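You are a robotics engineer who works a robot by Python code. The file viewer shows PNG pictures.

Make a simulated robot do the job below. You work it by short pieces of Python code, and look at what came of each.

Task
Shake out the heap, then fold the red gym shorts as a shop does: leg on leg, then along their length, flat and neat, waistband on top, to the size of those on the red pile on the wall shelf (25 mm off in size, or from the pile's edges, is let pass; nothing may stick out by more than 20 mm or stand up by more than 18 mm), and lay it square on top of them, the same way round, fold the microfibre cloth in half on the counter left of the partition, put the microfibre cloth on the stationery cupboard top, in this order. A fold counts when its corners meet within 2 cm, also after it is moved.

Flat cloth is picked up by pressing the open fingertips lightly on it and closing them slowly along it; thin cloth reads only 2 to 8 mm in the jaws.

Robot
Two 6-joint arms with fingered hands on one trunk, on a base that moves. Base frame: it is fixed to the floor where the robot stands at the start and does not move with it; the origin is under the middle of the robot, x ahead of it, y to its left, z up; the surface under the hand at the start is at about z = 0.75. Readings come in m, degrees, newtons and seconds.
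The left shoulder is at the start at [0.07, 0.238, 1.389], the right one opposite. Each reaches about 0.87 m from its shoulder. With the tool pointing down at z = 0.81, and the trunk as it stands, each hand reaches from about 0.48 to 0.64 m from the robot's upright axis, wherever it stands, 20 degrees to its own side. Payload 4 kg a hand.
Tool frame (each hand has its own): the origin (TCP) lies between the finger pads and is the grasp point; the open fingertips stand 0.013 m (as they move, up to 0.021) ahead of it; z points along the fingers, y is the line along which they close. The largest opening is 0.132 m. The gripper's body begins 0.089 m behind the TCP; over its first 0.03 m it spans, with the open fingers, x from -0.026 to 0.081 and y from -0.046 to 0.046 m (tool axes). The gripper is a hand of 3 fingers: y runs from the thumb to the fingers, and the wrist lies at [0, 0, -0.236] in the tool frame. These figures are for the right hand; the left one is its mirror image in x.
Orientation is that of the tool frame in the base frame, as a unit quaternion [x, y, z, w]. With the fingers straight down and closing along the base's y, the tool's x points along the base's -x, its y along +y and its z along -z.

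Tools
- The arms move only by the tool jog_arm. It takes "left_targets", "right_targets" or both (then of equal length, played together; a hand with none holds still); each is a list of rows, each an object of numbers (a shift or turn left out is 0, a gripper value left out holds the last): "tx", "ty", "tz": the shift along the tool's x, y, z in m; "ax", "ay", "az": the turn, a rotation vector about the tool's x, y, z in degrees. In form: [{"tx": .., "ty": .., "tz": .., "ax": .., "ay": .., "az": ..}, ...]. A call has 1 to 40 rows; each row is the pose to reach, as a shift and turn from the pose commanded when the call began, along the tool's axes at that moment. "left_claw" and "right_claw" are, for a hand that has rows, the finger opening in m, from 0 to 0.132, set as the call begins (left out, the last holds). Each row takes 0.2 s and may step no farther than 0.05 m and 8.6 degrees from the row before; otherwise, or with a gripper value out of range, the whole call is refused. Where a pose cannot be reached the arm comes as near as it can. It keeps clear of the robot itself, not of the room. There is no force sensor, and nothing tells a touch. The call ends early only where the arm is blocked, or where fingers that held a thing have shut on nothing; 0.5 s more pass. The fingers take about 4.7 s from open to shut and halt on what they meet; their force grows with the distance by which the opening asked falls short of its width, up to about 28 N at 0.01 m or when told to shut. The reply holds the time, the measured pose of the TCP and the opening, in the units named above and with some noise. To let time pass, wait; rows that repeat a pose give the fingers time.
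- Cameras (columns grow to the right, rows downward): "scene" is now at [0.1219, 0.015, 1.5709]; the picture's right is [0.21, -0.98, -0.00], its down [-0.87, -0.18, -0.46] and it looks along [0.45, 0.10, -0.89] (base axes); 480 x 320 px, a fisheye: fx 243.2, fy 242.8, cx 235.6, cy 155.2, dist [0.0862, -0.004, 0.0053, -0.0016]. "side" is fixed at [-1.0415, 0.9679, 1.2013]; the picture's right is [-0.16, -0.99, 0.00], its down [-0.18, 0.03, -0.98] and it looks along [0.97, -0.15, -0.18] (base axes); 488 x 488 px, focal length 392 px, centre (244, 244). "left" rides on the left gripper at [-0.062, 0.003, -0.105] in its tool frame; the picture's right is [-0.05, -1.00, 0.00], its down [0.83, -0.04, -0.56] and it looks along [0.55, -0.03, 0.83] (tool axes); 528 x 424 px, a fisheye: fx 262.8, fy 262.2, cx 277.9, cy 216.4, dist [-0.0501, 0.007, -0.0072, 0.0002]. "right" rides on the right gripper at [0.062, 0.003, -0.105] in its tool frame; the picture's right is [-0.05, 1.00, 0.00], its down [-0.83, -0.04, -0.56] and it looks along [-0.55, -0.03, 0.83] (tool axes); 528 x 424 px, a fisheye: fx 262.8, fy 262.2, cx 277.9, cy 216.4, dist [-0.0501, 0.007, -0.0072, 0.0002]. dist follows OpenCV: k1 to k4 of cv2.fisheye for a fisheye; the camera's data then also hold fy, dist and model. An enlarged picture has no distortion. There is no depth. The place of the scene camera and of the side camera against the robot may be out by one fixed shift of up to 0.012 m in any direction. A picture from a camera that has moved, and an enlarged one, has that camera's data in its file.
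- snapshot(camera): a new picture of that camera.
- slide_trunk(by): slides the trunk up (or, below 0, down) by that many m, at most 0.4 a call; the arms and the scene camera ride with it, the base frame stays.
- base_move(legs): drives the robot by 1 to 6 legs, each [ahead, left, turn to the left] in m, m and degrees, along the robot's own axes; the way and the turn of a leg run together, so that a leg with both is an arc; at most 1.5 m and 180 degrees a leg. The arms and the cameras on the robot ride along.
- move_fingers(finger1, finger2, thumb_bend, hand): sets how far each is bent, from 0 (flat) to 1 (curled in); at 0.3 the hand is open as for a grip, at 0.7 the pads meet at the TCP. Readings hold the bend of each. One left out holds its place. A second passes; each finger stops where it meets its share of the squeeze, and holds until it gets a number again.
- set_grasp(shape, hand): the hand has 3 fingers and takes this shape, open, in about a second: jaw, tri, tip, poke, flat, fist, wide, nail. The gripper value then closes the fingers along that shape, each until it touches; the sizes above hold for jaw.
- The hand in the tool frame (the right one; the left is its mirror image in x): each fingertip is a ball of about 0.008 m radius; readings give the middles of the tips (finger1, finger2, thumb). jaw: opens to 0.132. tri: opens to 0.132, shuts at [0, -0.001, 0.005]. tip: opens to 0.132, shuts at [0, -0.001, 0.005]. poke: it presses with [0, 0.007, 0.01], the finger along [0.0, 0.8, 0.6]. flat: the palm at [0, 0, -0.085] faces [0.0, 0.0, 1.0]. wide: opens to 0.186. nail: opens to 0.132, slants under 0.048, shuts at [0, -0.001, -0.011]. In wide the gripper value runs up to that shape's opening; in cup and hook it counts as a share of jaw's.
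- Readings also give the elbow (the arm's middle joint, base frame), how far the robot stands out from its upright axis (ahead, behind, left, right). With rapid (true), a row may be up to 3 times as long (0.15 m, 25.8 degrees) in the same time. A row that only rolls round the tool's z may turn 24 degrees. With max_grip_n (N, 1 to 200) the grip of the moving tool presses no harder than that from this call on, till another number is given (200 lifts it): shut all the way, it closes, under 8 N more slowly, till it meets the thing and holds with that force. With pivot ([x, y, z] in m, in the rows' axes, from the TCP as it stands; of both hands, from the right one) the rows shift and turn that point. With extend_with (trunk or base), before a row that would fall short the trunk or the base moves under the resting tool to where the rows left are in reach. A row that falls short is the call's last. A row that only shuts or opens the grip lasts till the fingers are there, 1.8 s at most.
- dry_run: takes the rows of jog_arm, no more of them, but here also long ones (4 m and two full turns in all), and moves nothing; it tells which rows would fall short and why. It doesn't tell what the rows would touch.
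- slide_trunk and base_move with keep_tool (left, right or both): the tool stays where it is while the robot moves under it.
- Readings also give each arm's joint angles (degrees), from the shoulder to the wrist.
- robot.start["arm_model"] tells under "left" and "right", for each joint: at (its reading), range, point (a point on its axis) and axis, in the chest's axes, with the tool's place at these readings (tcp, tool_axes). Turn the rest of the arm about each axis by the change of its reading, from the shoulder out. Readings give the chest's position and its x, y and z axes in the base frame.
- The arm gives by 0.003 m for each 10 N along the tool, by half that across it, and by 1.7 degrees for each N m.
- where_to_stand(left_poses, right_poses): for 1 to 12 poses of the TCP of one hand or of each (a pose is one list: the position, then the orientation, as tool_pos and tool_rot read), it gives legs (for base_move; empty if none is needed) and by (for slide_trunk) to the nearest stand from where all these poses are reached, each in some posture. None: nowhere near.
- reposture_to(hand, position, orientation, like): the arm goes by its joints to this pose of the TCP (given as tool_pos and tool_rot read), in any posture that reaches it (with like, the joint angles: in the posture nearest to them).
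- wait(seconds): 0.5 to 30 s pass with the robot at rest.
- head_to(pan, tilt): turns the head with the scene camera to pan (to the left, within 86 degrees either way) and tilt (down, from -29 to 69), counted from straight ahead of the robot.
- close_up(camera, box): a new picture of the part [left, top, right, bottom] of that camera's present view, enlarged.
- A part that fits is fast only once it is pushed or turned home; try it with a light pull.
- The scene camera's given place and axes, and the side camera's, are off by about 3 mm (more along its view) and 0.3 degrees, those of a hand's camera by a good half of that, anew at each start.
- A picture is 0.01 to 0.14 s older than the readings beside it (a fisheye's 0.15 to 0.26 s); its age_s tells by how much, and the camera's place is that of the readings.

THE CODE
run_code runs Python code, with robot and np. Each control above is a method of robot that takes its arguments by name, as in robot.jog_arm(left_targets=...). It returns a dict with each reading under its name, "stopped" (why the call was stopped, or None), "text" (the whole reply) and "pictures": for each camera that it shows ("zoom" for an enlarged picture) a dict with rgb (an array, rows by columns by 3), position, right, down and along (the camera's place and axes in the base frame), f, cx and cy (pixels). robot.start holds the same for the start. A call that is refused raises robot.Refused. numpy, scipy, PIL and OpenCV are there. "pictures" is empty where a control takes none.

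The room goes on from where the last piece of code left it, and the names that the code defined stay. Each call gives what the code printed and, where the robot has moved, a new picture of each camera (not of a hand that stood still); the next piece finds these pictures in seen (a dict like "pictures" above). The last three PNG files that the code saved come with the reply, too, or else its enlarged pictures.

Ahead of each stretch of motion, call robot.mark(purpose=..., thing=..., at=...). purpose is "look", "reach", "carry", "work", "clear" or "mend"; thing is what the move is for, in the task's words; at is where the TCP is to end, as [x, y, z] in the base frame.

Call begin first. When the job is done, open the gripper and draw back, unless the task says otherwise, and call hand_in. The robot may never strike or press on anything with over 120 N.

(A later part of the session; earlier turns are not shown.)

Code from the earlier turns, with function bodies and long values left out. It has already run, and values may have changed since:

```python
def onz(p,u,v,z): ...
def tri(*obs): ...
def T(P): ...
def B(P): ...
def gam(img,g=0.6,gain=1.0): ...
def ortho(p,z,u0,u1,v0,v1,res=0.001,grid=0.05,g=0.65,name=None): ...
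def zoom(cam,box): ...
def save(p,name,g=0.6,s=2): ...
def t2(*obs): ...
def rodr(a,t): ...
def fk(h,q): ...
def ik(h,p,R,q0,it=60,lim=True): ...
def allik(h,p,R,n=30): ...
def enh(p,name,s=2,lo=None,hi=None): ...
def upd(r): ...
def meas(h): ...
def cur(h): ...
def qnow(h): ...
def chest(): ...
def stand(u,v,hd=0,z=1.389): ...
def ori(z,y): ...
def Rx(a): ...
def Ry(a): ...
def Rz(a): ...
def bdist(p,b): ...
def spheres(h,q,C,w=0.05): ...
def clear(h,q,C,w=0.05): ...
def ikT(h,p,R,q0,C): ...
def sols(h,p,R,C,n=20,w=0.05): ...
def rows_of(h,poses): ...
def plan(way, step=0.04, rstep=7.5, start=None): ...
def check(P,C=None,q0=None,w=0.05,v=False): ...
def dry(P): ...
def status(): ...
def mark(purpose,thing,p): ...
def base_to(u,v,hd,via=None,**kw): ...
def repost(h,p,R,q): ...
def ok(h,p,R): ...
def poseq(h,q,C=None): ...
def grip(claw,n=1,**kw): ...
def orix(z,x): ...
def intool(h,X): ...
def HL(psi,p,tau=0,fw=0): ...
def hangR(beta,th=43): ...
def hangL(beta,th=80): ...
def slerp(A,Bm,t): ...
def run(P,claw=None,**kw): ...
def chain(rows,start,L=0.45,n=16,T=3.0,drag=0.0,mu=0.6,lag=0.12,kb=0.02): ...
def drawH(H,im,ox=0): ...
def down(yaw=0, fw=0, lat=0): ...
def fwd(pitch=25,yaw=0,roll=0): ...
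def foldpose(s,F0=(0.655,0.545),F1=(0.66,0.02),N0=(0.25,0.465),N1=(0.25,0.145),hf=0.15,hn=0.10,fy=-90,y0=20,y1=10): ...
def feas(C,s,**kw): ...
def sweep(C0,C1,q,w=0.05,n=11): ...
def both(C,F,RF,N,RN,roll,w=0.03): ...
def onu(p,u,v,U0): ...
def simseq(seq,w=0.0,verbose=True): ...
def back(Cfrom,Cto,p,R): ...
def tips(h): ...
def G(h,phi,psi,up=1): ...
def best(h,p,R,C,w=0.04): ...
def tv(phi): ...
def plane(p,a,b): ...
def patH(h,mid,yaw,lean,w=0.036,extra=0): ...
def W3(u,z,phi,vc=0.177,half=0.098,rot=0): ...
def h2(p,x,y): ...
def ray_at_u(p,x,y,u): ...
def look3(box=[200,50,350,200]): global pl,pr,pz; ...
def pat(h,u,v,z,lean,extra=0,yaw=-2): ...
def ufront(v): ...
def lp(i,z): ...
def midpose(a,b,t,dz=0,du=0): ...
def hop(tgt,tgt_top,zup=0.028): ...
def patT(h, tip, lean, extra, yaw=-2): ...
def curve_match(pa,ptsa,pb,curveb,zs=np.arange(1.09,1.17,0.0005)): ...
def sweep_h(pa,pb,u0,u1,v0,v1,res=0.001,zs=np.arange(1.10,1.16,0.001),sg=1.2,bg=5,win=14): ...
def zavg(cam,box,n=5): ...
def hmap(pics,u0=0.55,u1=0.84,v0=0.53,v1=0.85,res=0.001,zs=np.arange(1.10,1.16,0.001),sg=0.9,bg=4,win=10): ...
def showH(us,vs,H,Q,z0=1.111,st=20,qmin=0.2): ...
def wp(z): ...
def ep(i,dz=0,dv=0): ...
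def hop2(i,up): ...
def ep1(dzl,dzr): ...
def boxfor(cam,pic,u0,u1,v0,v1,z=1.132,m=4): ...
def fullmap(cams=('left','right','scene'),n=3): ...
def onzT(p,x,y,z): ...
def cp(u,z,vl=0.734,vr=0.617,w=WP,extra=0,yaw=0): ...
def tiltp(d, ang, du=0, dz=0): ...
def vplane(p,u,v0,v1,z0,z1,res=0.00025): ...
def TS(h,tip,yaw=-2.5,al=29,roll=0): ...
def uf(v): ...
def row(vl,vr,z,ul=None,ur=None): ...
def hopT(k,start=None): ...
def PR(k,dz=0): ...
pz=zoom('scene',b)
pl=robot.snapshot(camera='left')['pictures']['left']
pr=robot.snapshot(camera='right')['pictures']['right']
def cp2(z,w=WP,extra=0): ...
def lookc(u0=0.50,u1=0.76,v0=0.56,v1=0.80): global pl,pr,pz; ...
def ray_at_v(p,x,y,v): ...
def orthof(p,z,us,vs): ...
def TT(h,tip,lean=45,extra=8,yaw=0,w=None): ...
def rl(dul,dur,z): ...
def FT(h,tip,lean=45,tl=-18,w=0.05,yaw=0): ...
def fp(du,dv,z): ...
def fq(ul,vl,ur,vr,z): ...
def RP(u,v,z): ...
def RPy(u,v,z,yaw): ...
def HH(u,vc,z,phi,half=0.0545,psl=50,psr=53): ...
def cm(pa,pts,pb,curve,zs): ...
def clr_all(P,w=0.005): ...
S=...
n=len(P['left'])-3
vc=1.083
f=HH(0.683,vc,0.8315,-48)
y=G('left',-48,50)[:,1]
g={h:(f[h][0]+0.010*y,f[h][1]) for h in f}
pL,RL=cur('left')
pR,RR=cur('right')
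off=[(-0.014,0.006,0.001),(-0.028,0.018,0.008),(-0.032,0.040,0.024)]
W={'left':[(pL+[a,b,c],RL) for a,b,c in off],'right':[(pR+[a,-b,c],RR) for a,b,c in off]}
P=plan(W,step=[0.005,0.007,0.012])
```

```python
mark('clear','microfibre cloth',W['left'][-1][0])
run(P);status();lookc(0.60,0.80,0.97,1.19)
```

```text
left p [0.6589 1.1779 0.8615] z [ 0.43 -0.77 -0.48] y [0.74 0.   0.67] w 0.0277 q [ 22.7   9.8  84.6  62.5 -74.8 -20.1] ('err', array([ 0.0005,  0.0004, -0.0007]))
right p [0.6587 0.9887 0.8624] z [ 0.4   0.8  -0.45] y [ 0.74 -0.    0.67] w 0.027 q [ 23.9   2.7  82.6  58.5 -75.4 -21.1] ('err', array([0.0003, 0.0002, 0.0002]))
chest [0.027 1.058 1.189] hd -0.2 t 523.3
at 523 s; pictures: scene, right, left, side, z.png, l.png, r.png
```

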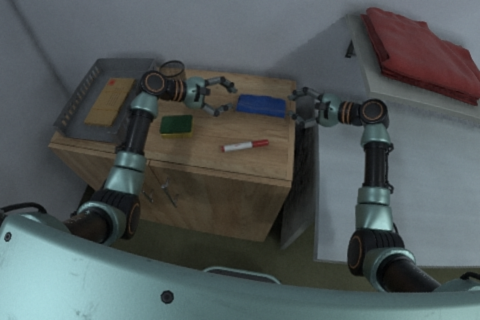

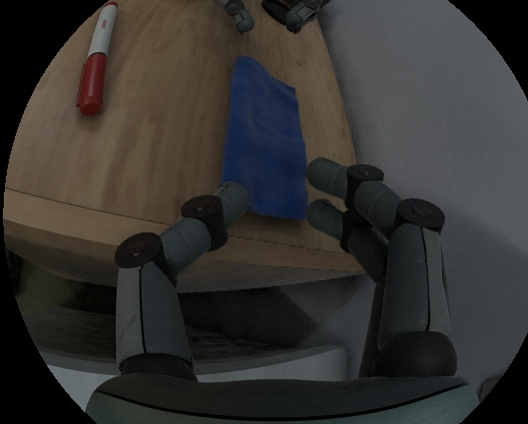

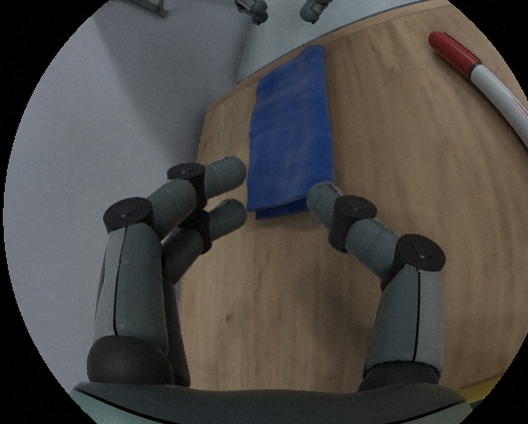

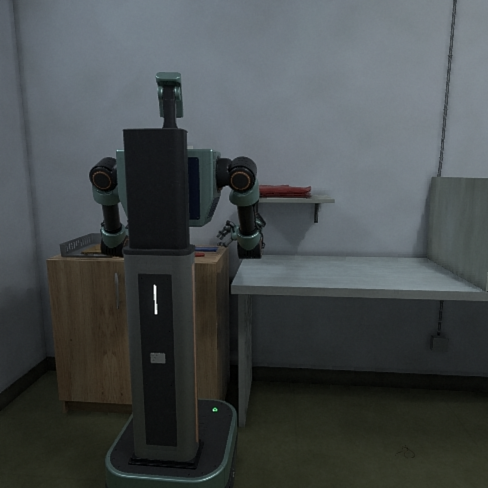

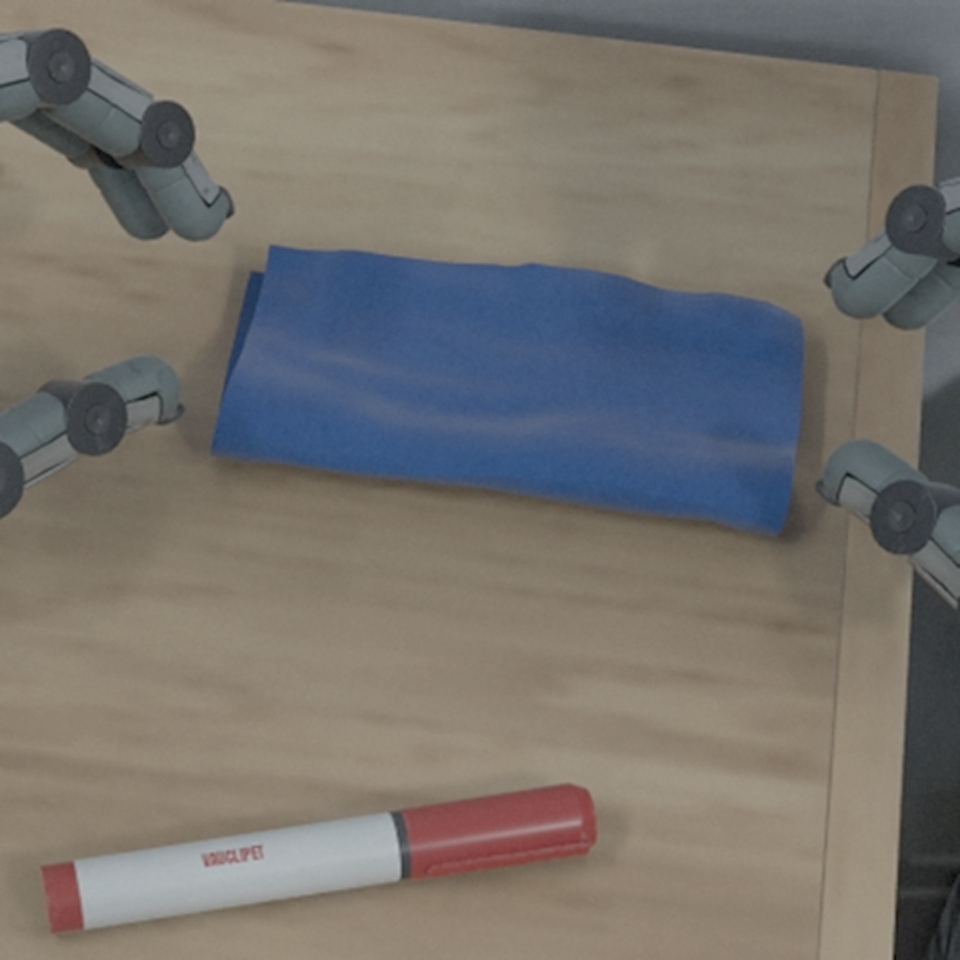

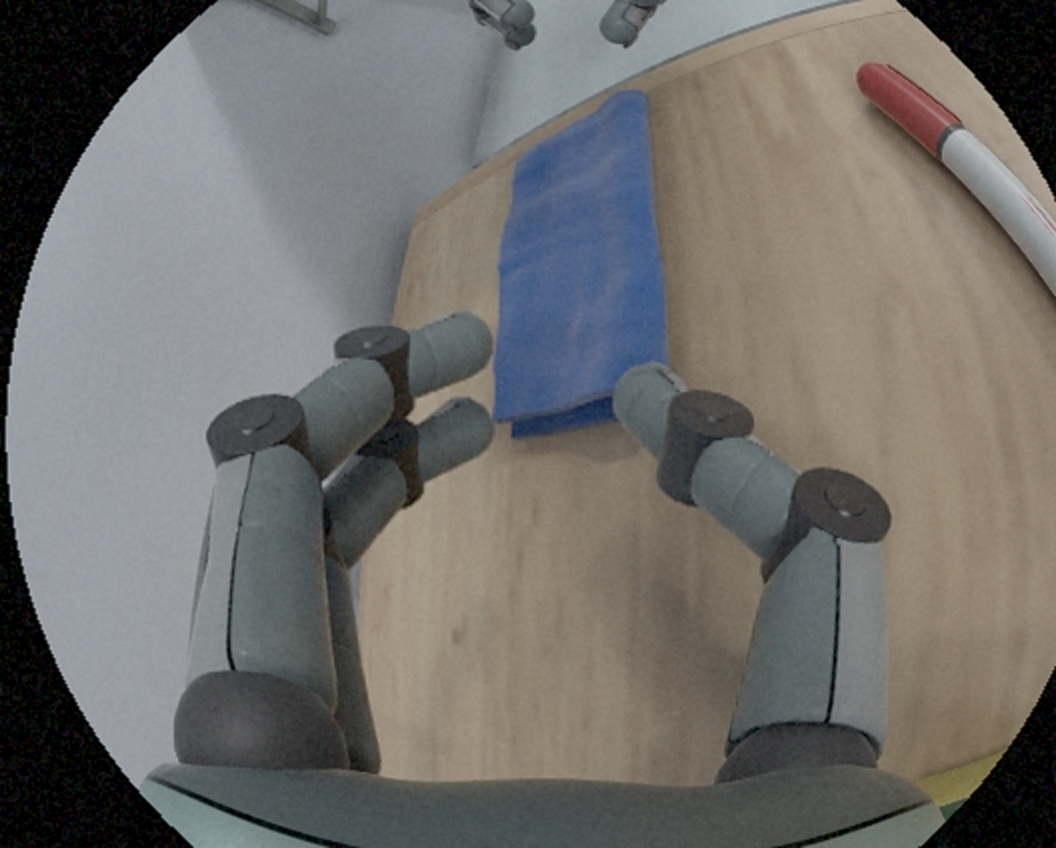

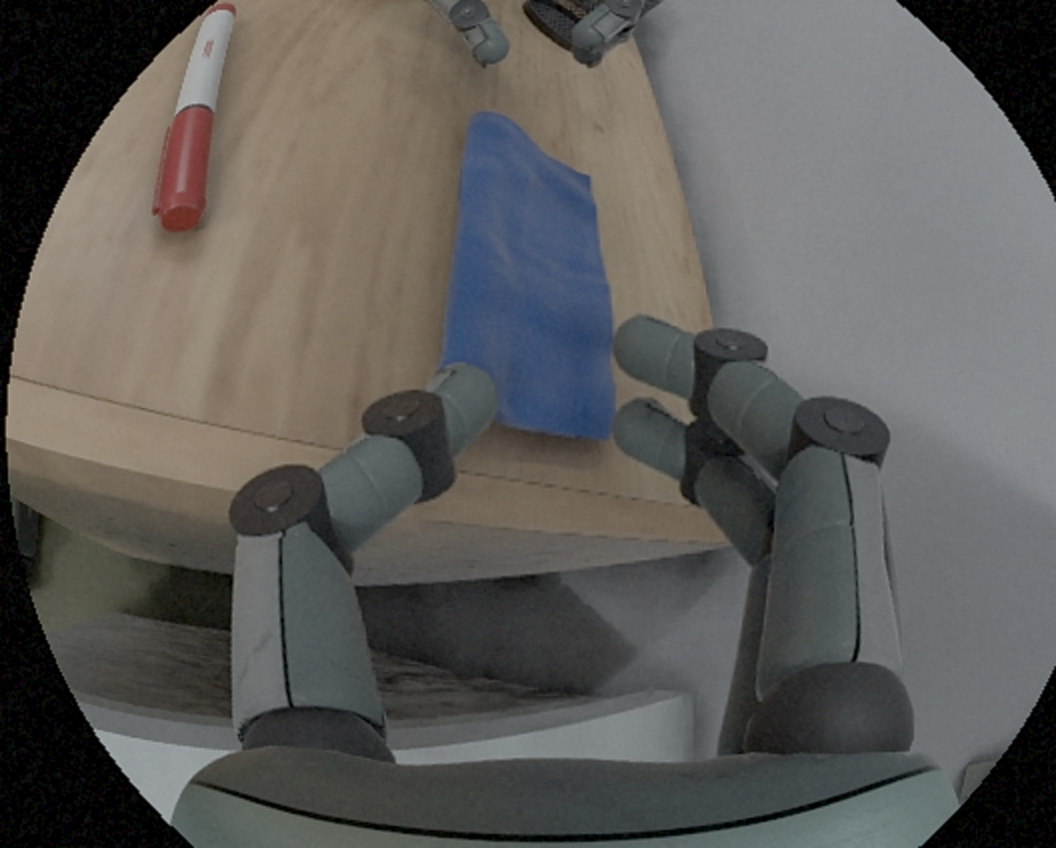

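```python
zl=zoom('left',[230,170,310,250]);save(zl,'zl.png')
zr=zoom('right',[240,175,320,255]);save(zr,'zr.png')
a=t2(h2(pl,495,418),h2(pz,270,246),h2(pr,590,176));b=t2(h2(pl,512,434),h2(pz,250,272));print(a,b,np.linalg.norm(a[0]-b[0]))
print('TR',t2(h2(pr,609,438),h2(pz,802,322)))
print('foldL',np.round(T(onz(pz,212/2,454/2,0.815)),4),'foldR',np.round(T(onz(pz,780/2,535/2,0.815)),4))
```

```text
(array([0.7302, 1.1545, 0.8153]), [0.0014, 0.0022, 0.0016]) (array([0.7341, 1.1586, 0.802 ]), [0.0001, 0.0001]) 0.01442528777283102
TR (array([0.7235, 1.0052, 0.8181]), [0.0008, 0.0008])
foldL [0.6534 1.1558 0.815 ] foldR [0.6508 1.0059 0.815 ]
at 523 s; pictures: zl.png, zr.png
```

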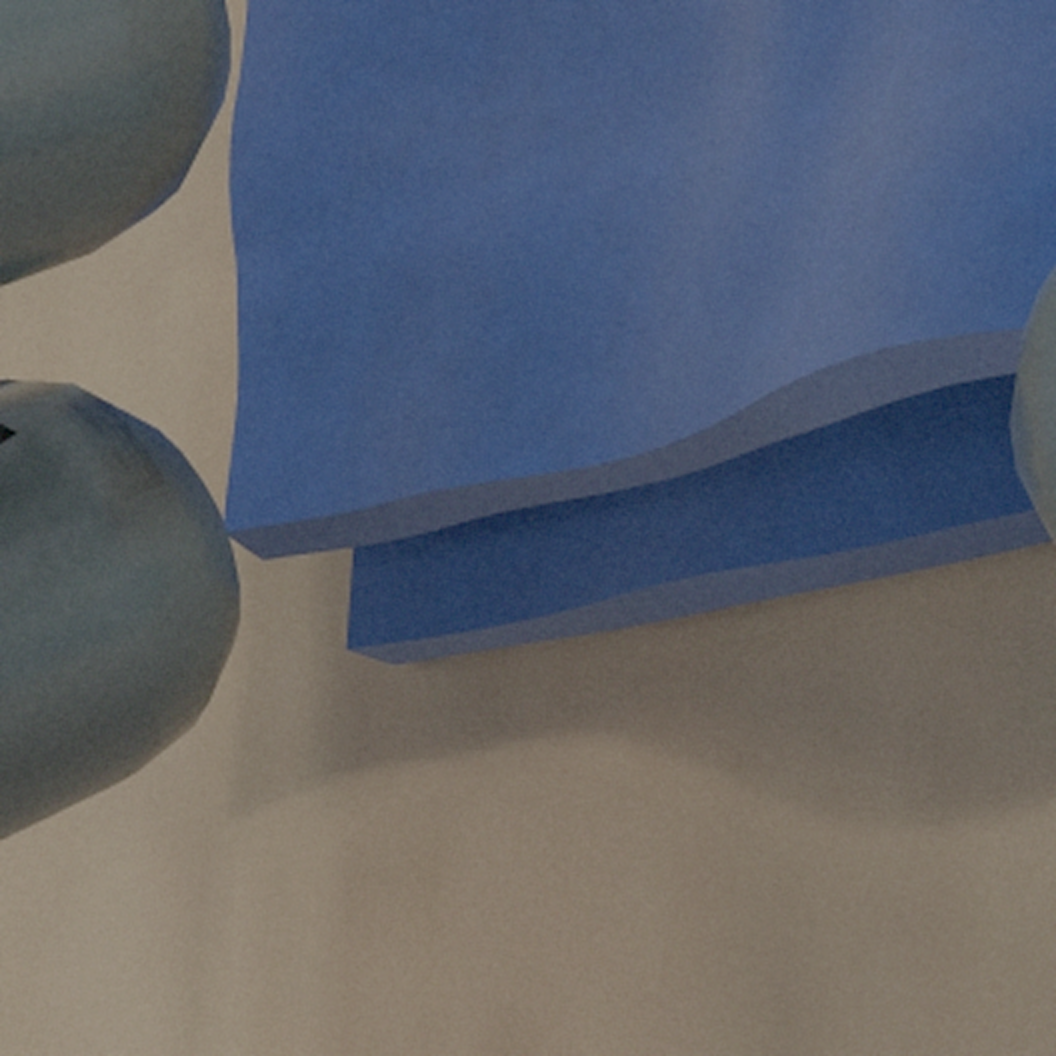

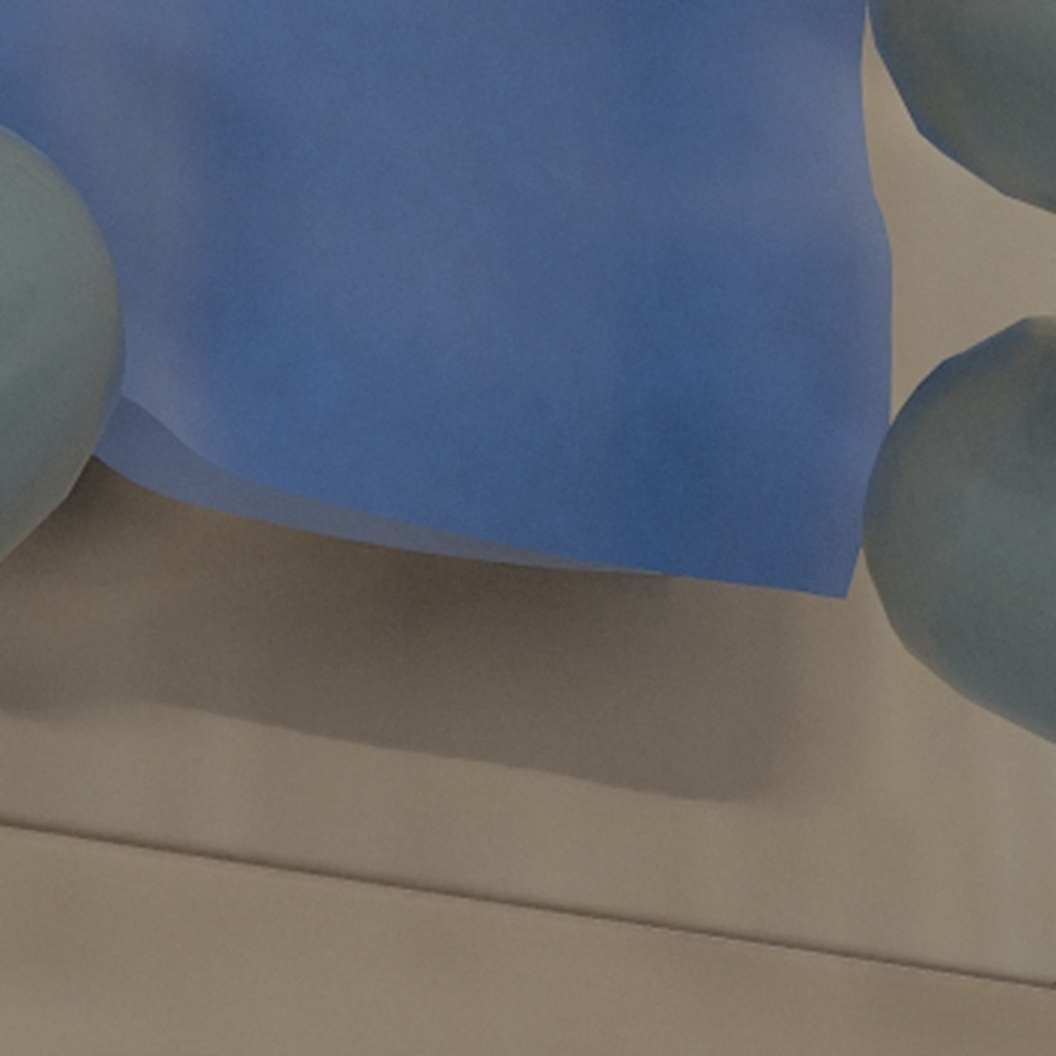

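```python
a=T(onz(zl,226/2,530/2,0.8165));b=T(onz(zl,348/2,647/2,0.8085));print(np.round(a,4),np.round(b,4),np.linalg.norm(a-b))
a=t2(h2(zl,226,530),h2(pz,270,246));b=t2(h2(zl,348,647),h2(pz,250,272));print(a,b,np.linalg.norm(a[0]-b[0]))
a=T(onz(zr,846/2,598/2,0.8165));b=T(onz(zr,668/2,580/2,0.805));print(np.round(a,4),np.round(b,4))
z1=zoom('scene',[350,0,480,130]);save(z1,'z1.png')
z2=zoom('side',[240,160,330,230]);save(z2,'z2.png')
```

```text
[0.7304 1.157  0.8165] [0.7275 1.1629 0.8085] 0.010366378441460149
(array([0.7383, 1.1537, 0.8092]), [0.0001, 0.0001]) (array([0.7374, 1.1591, 0.7989]), [0.0001, 0.0001]) 0.011681254051965986
[0.7241 1.0046 0.8165] [0.7206 1.0083 0.805 ]
at 523 s; pictures: z1.png, z2.png
```

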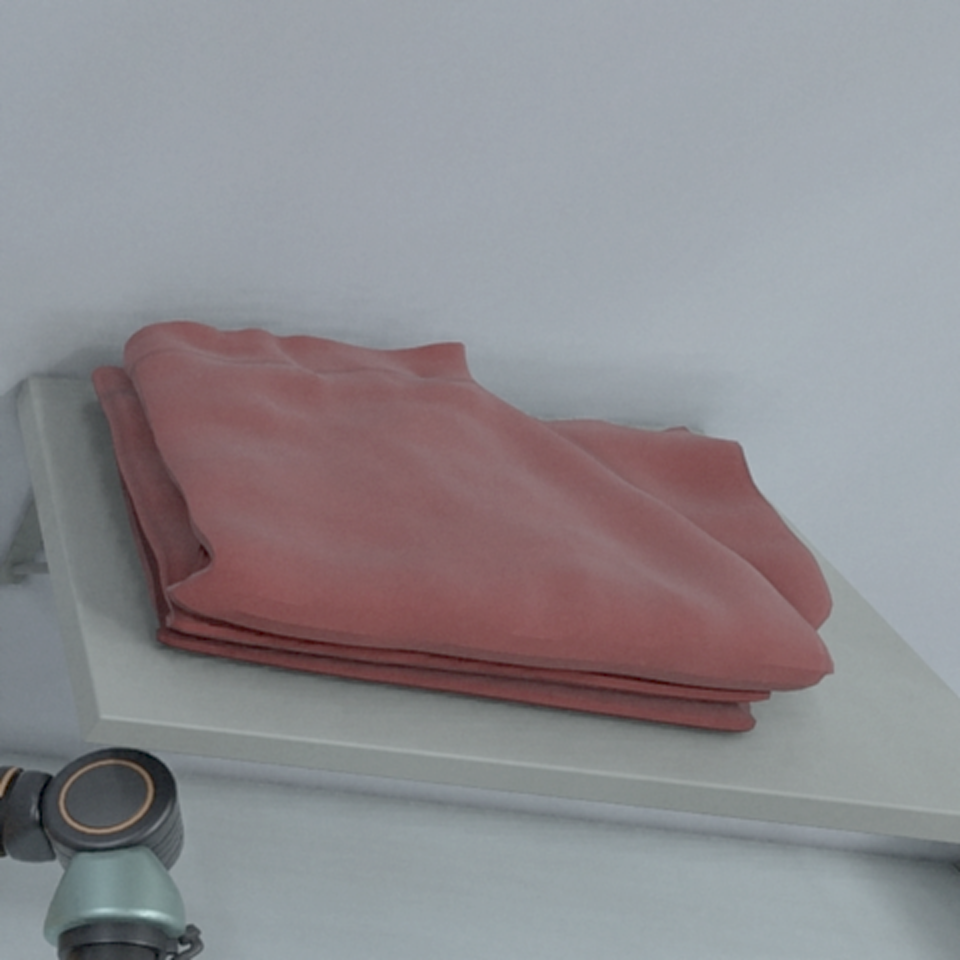

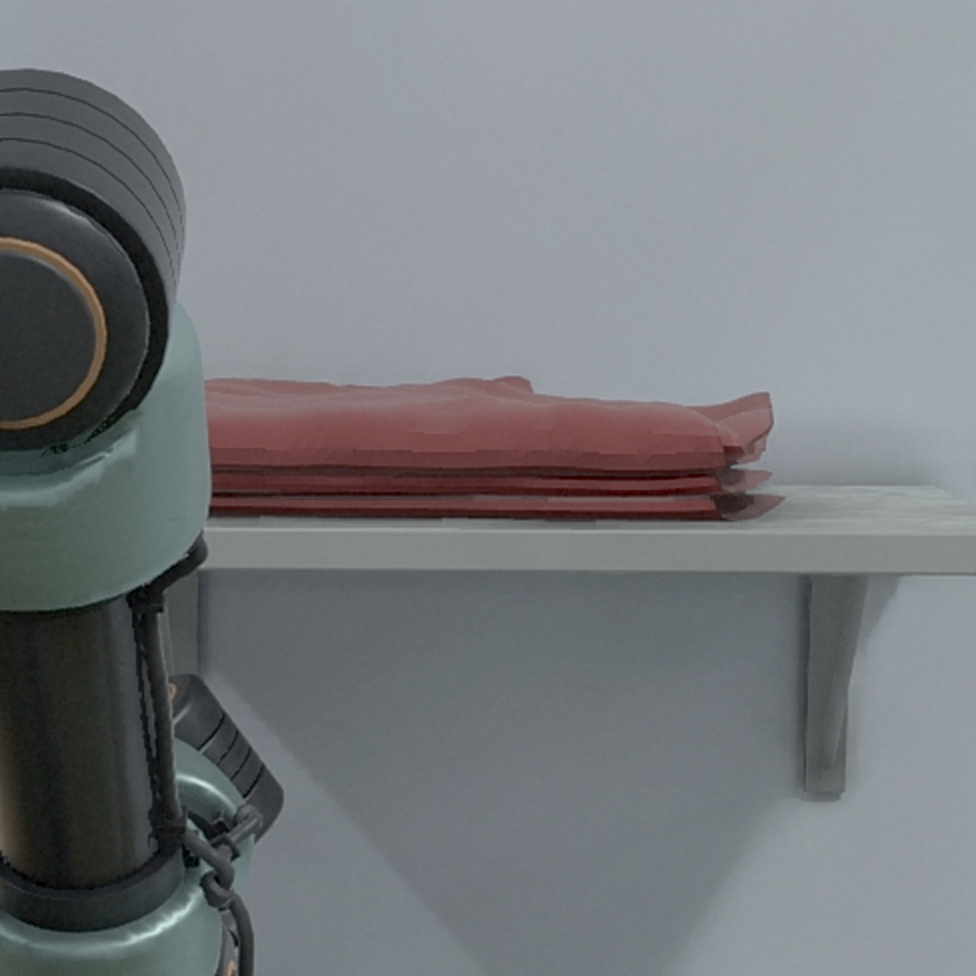

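```python
a=HH(0.625,1.083,0.895,-35,half=0.098);b=HH(0.56,1.075,0.925,-25,half=0.11);c=HH(0.49,1.065,0.94,-25,half=0.12)
P=plan({h:[a[h],b[h],c[h]] for h in a},step=0.016,rstep=5);clr_all(P,w=0.09);check(P,w=0.09);dry(P)
```

```text
left {'cup': (0.019, 'tip', 0), 'marker': (0.027, 'tip', 4), 'sponge': (0.029, 'finger', 0), 'pencup': (0.066, 'palm', 0)}
right {'shelf': (0.029, 'wrist', 2), 'pile': (0.054, 'wrist', 0), 'cup': (0.019, 'tip', 0), 'marker': (0.05, 'tip', 3)}
left rows 13 ikerr 0.0000 maxdq 5 clear (0.019, 'cup', 'tip', 0) qend [-13.  30. 129.  75. -49. -22.]
right rows 13 ikerr 0.0000 maxdq 5 clear (0.019, 'cup', 'tip', 0) qend [-10.  24. 128.  76. -55. -25.]
arm-arm 0.169
every row is in reach
left fingertips at the last pose, as now bent (base frame): [[0.772, 1.014, 0.962], [0.792, 1.024, 0.954], [0.763, 1.025, 0.917]]
right fingertips at the last pose, as now bent (base frame): [[0.717, 0.803, 0.963], [0.73, 0.785, 0.955], [0.705, 0.798, 0.918]]
at 523 s; pictures: scene, side
```

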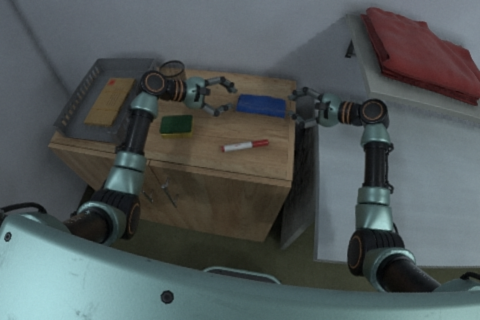

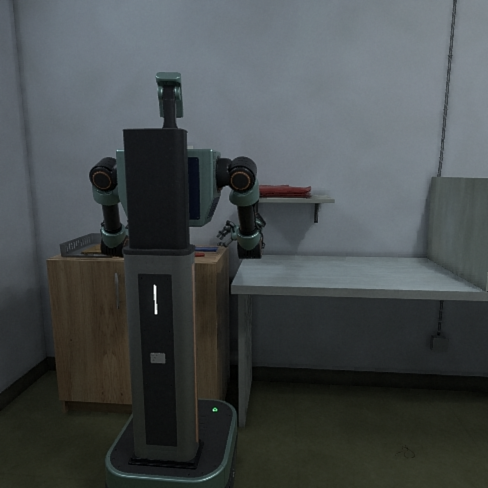

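```python
a=HH(0.630,1.083,0.892,-31,half=0.098);b=HH(0.56,1.075,0.918,-22,half=0.11);c=HH(0.49,1.065,0.94,-22,half=0.12)
P=plan({h:[a[h],b[h],c[h]] for h in a},step=0.016,rstep=5);clr_all(P,w=0.08)
mark('clear','microfibre cloth',c['left'][0])
run(P,claw={'left':0.09,'right':0.09},max_grip_n=200);status()
sc=robot.snapshot(camera='scene')['pictures']['scene']
z1=zoom('scene',[130,40,320,190]);save(z1,'z1.png')
z2=zoom('scene',[225,80,300,130]);save(z2,'z2.png')
```

```text
left {'cup': (0.019, 'tip', 0), 'marker': (0.029, 'tip', 5), 'sponge': (0.029, 'finger', 0), 'pencup': (0.062, 'palm', 0)}
right {'shelf': (0.037, 'wrist', 0), 'pile': (0.057, 'wrist', 0), 'cup': (0.019, 'tip', 0), 'marker': (0.053, 'tip', 4)}
left p [0.4913 1.1858 0.9399] z [ 0.6  -0.76 -0.24] y [ 0.38 -0.    0.93] w 0.0882 q [-14.   30.  129.4  76.2 -46.5 -26. ] ('err', array([ 0.0013,  0.0008, -0.0001]))
right p [0.4909 0.9454 0.9405] z [ 0.56  0.8  -0.23] y [ 0.38 -0.    0.93] w 0.0897 q [-11.5  24.3 127.7  76.7 -52.6 -29. ] ('err', array([0.0009, 0.0004, 0.0005]))
chest [0.026 1.058 1.189] hd -0.2 t 526.7
at 527 s; pictures: scene, right, left, side, z1.png, z2.png
```

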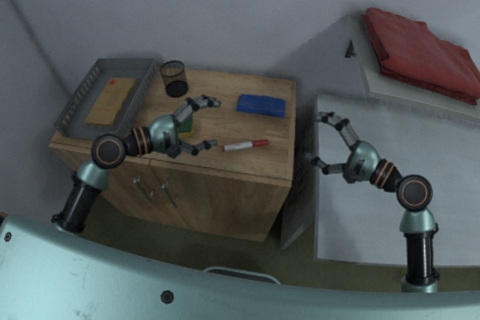

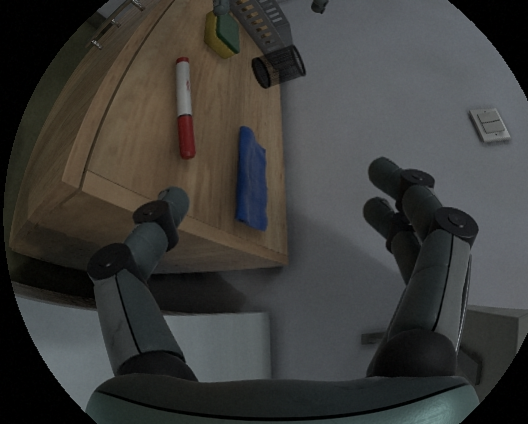

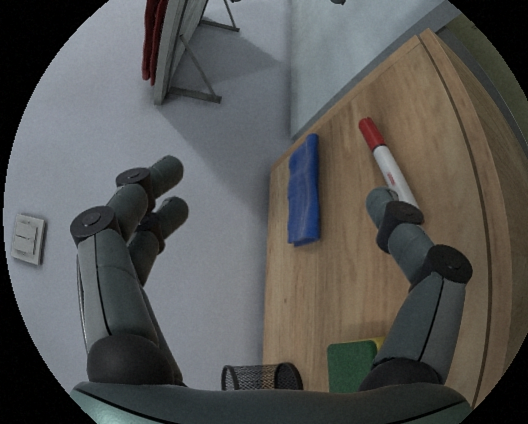

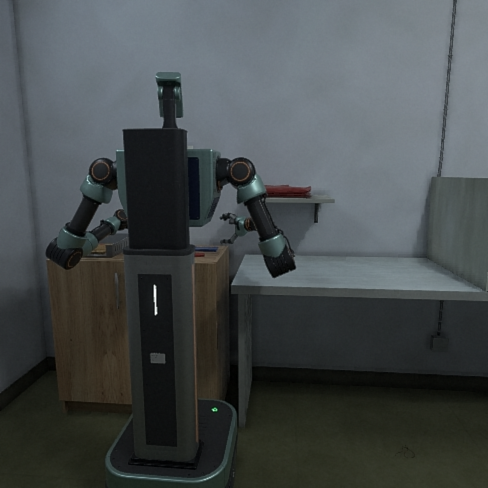

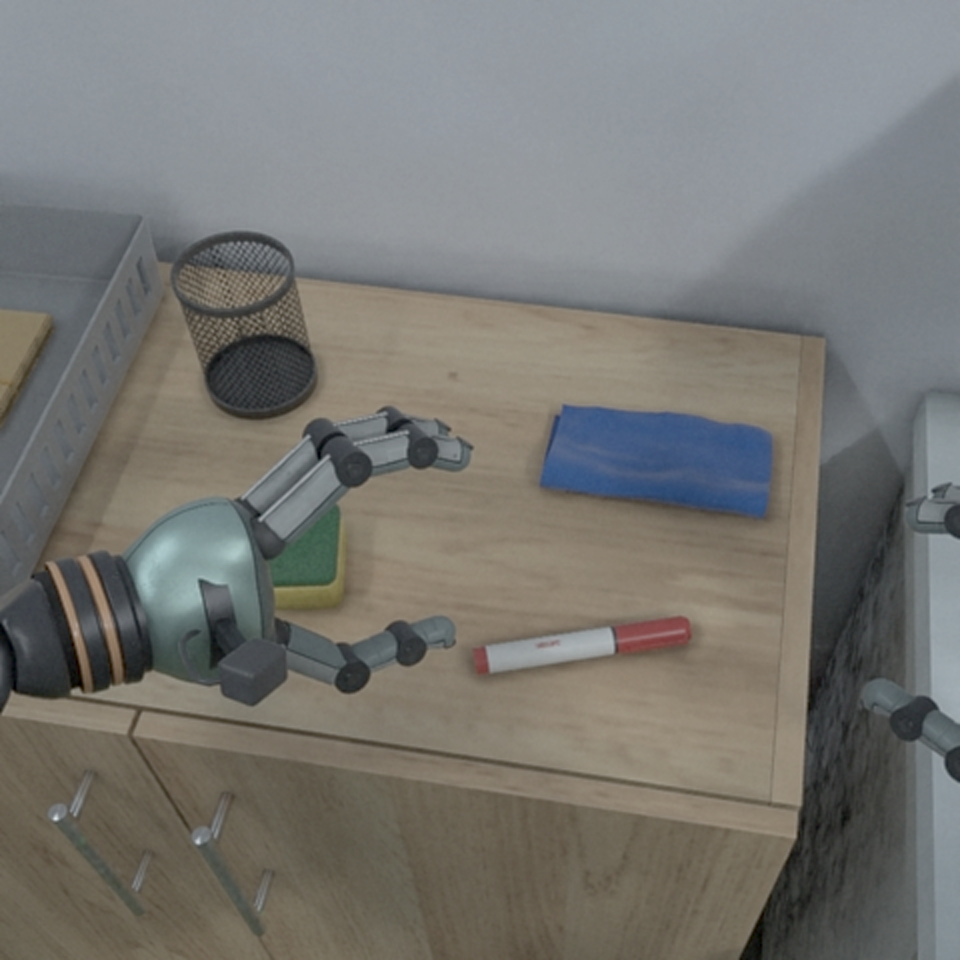

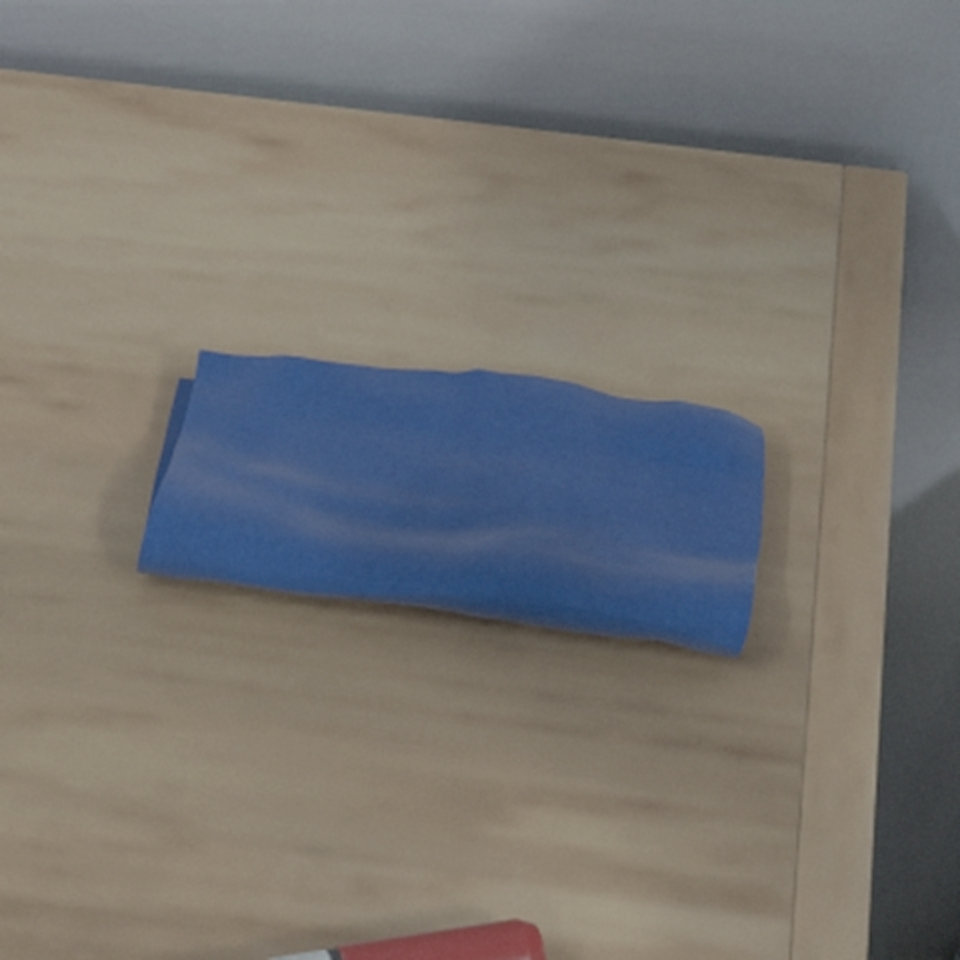

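Request:
hand_in()

```text
Handed in.
```

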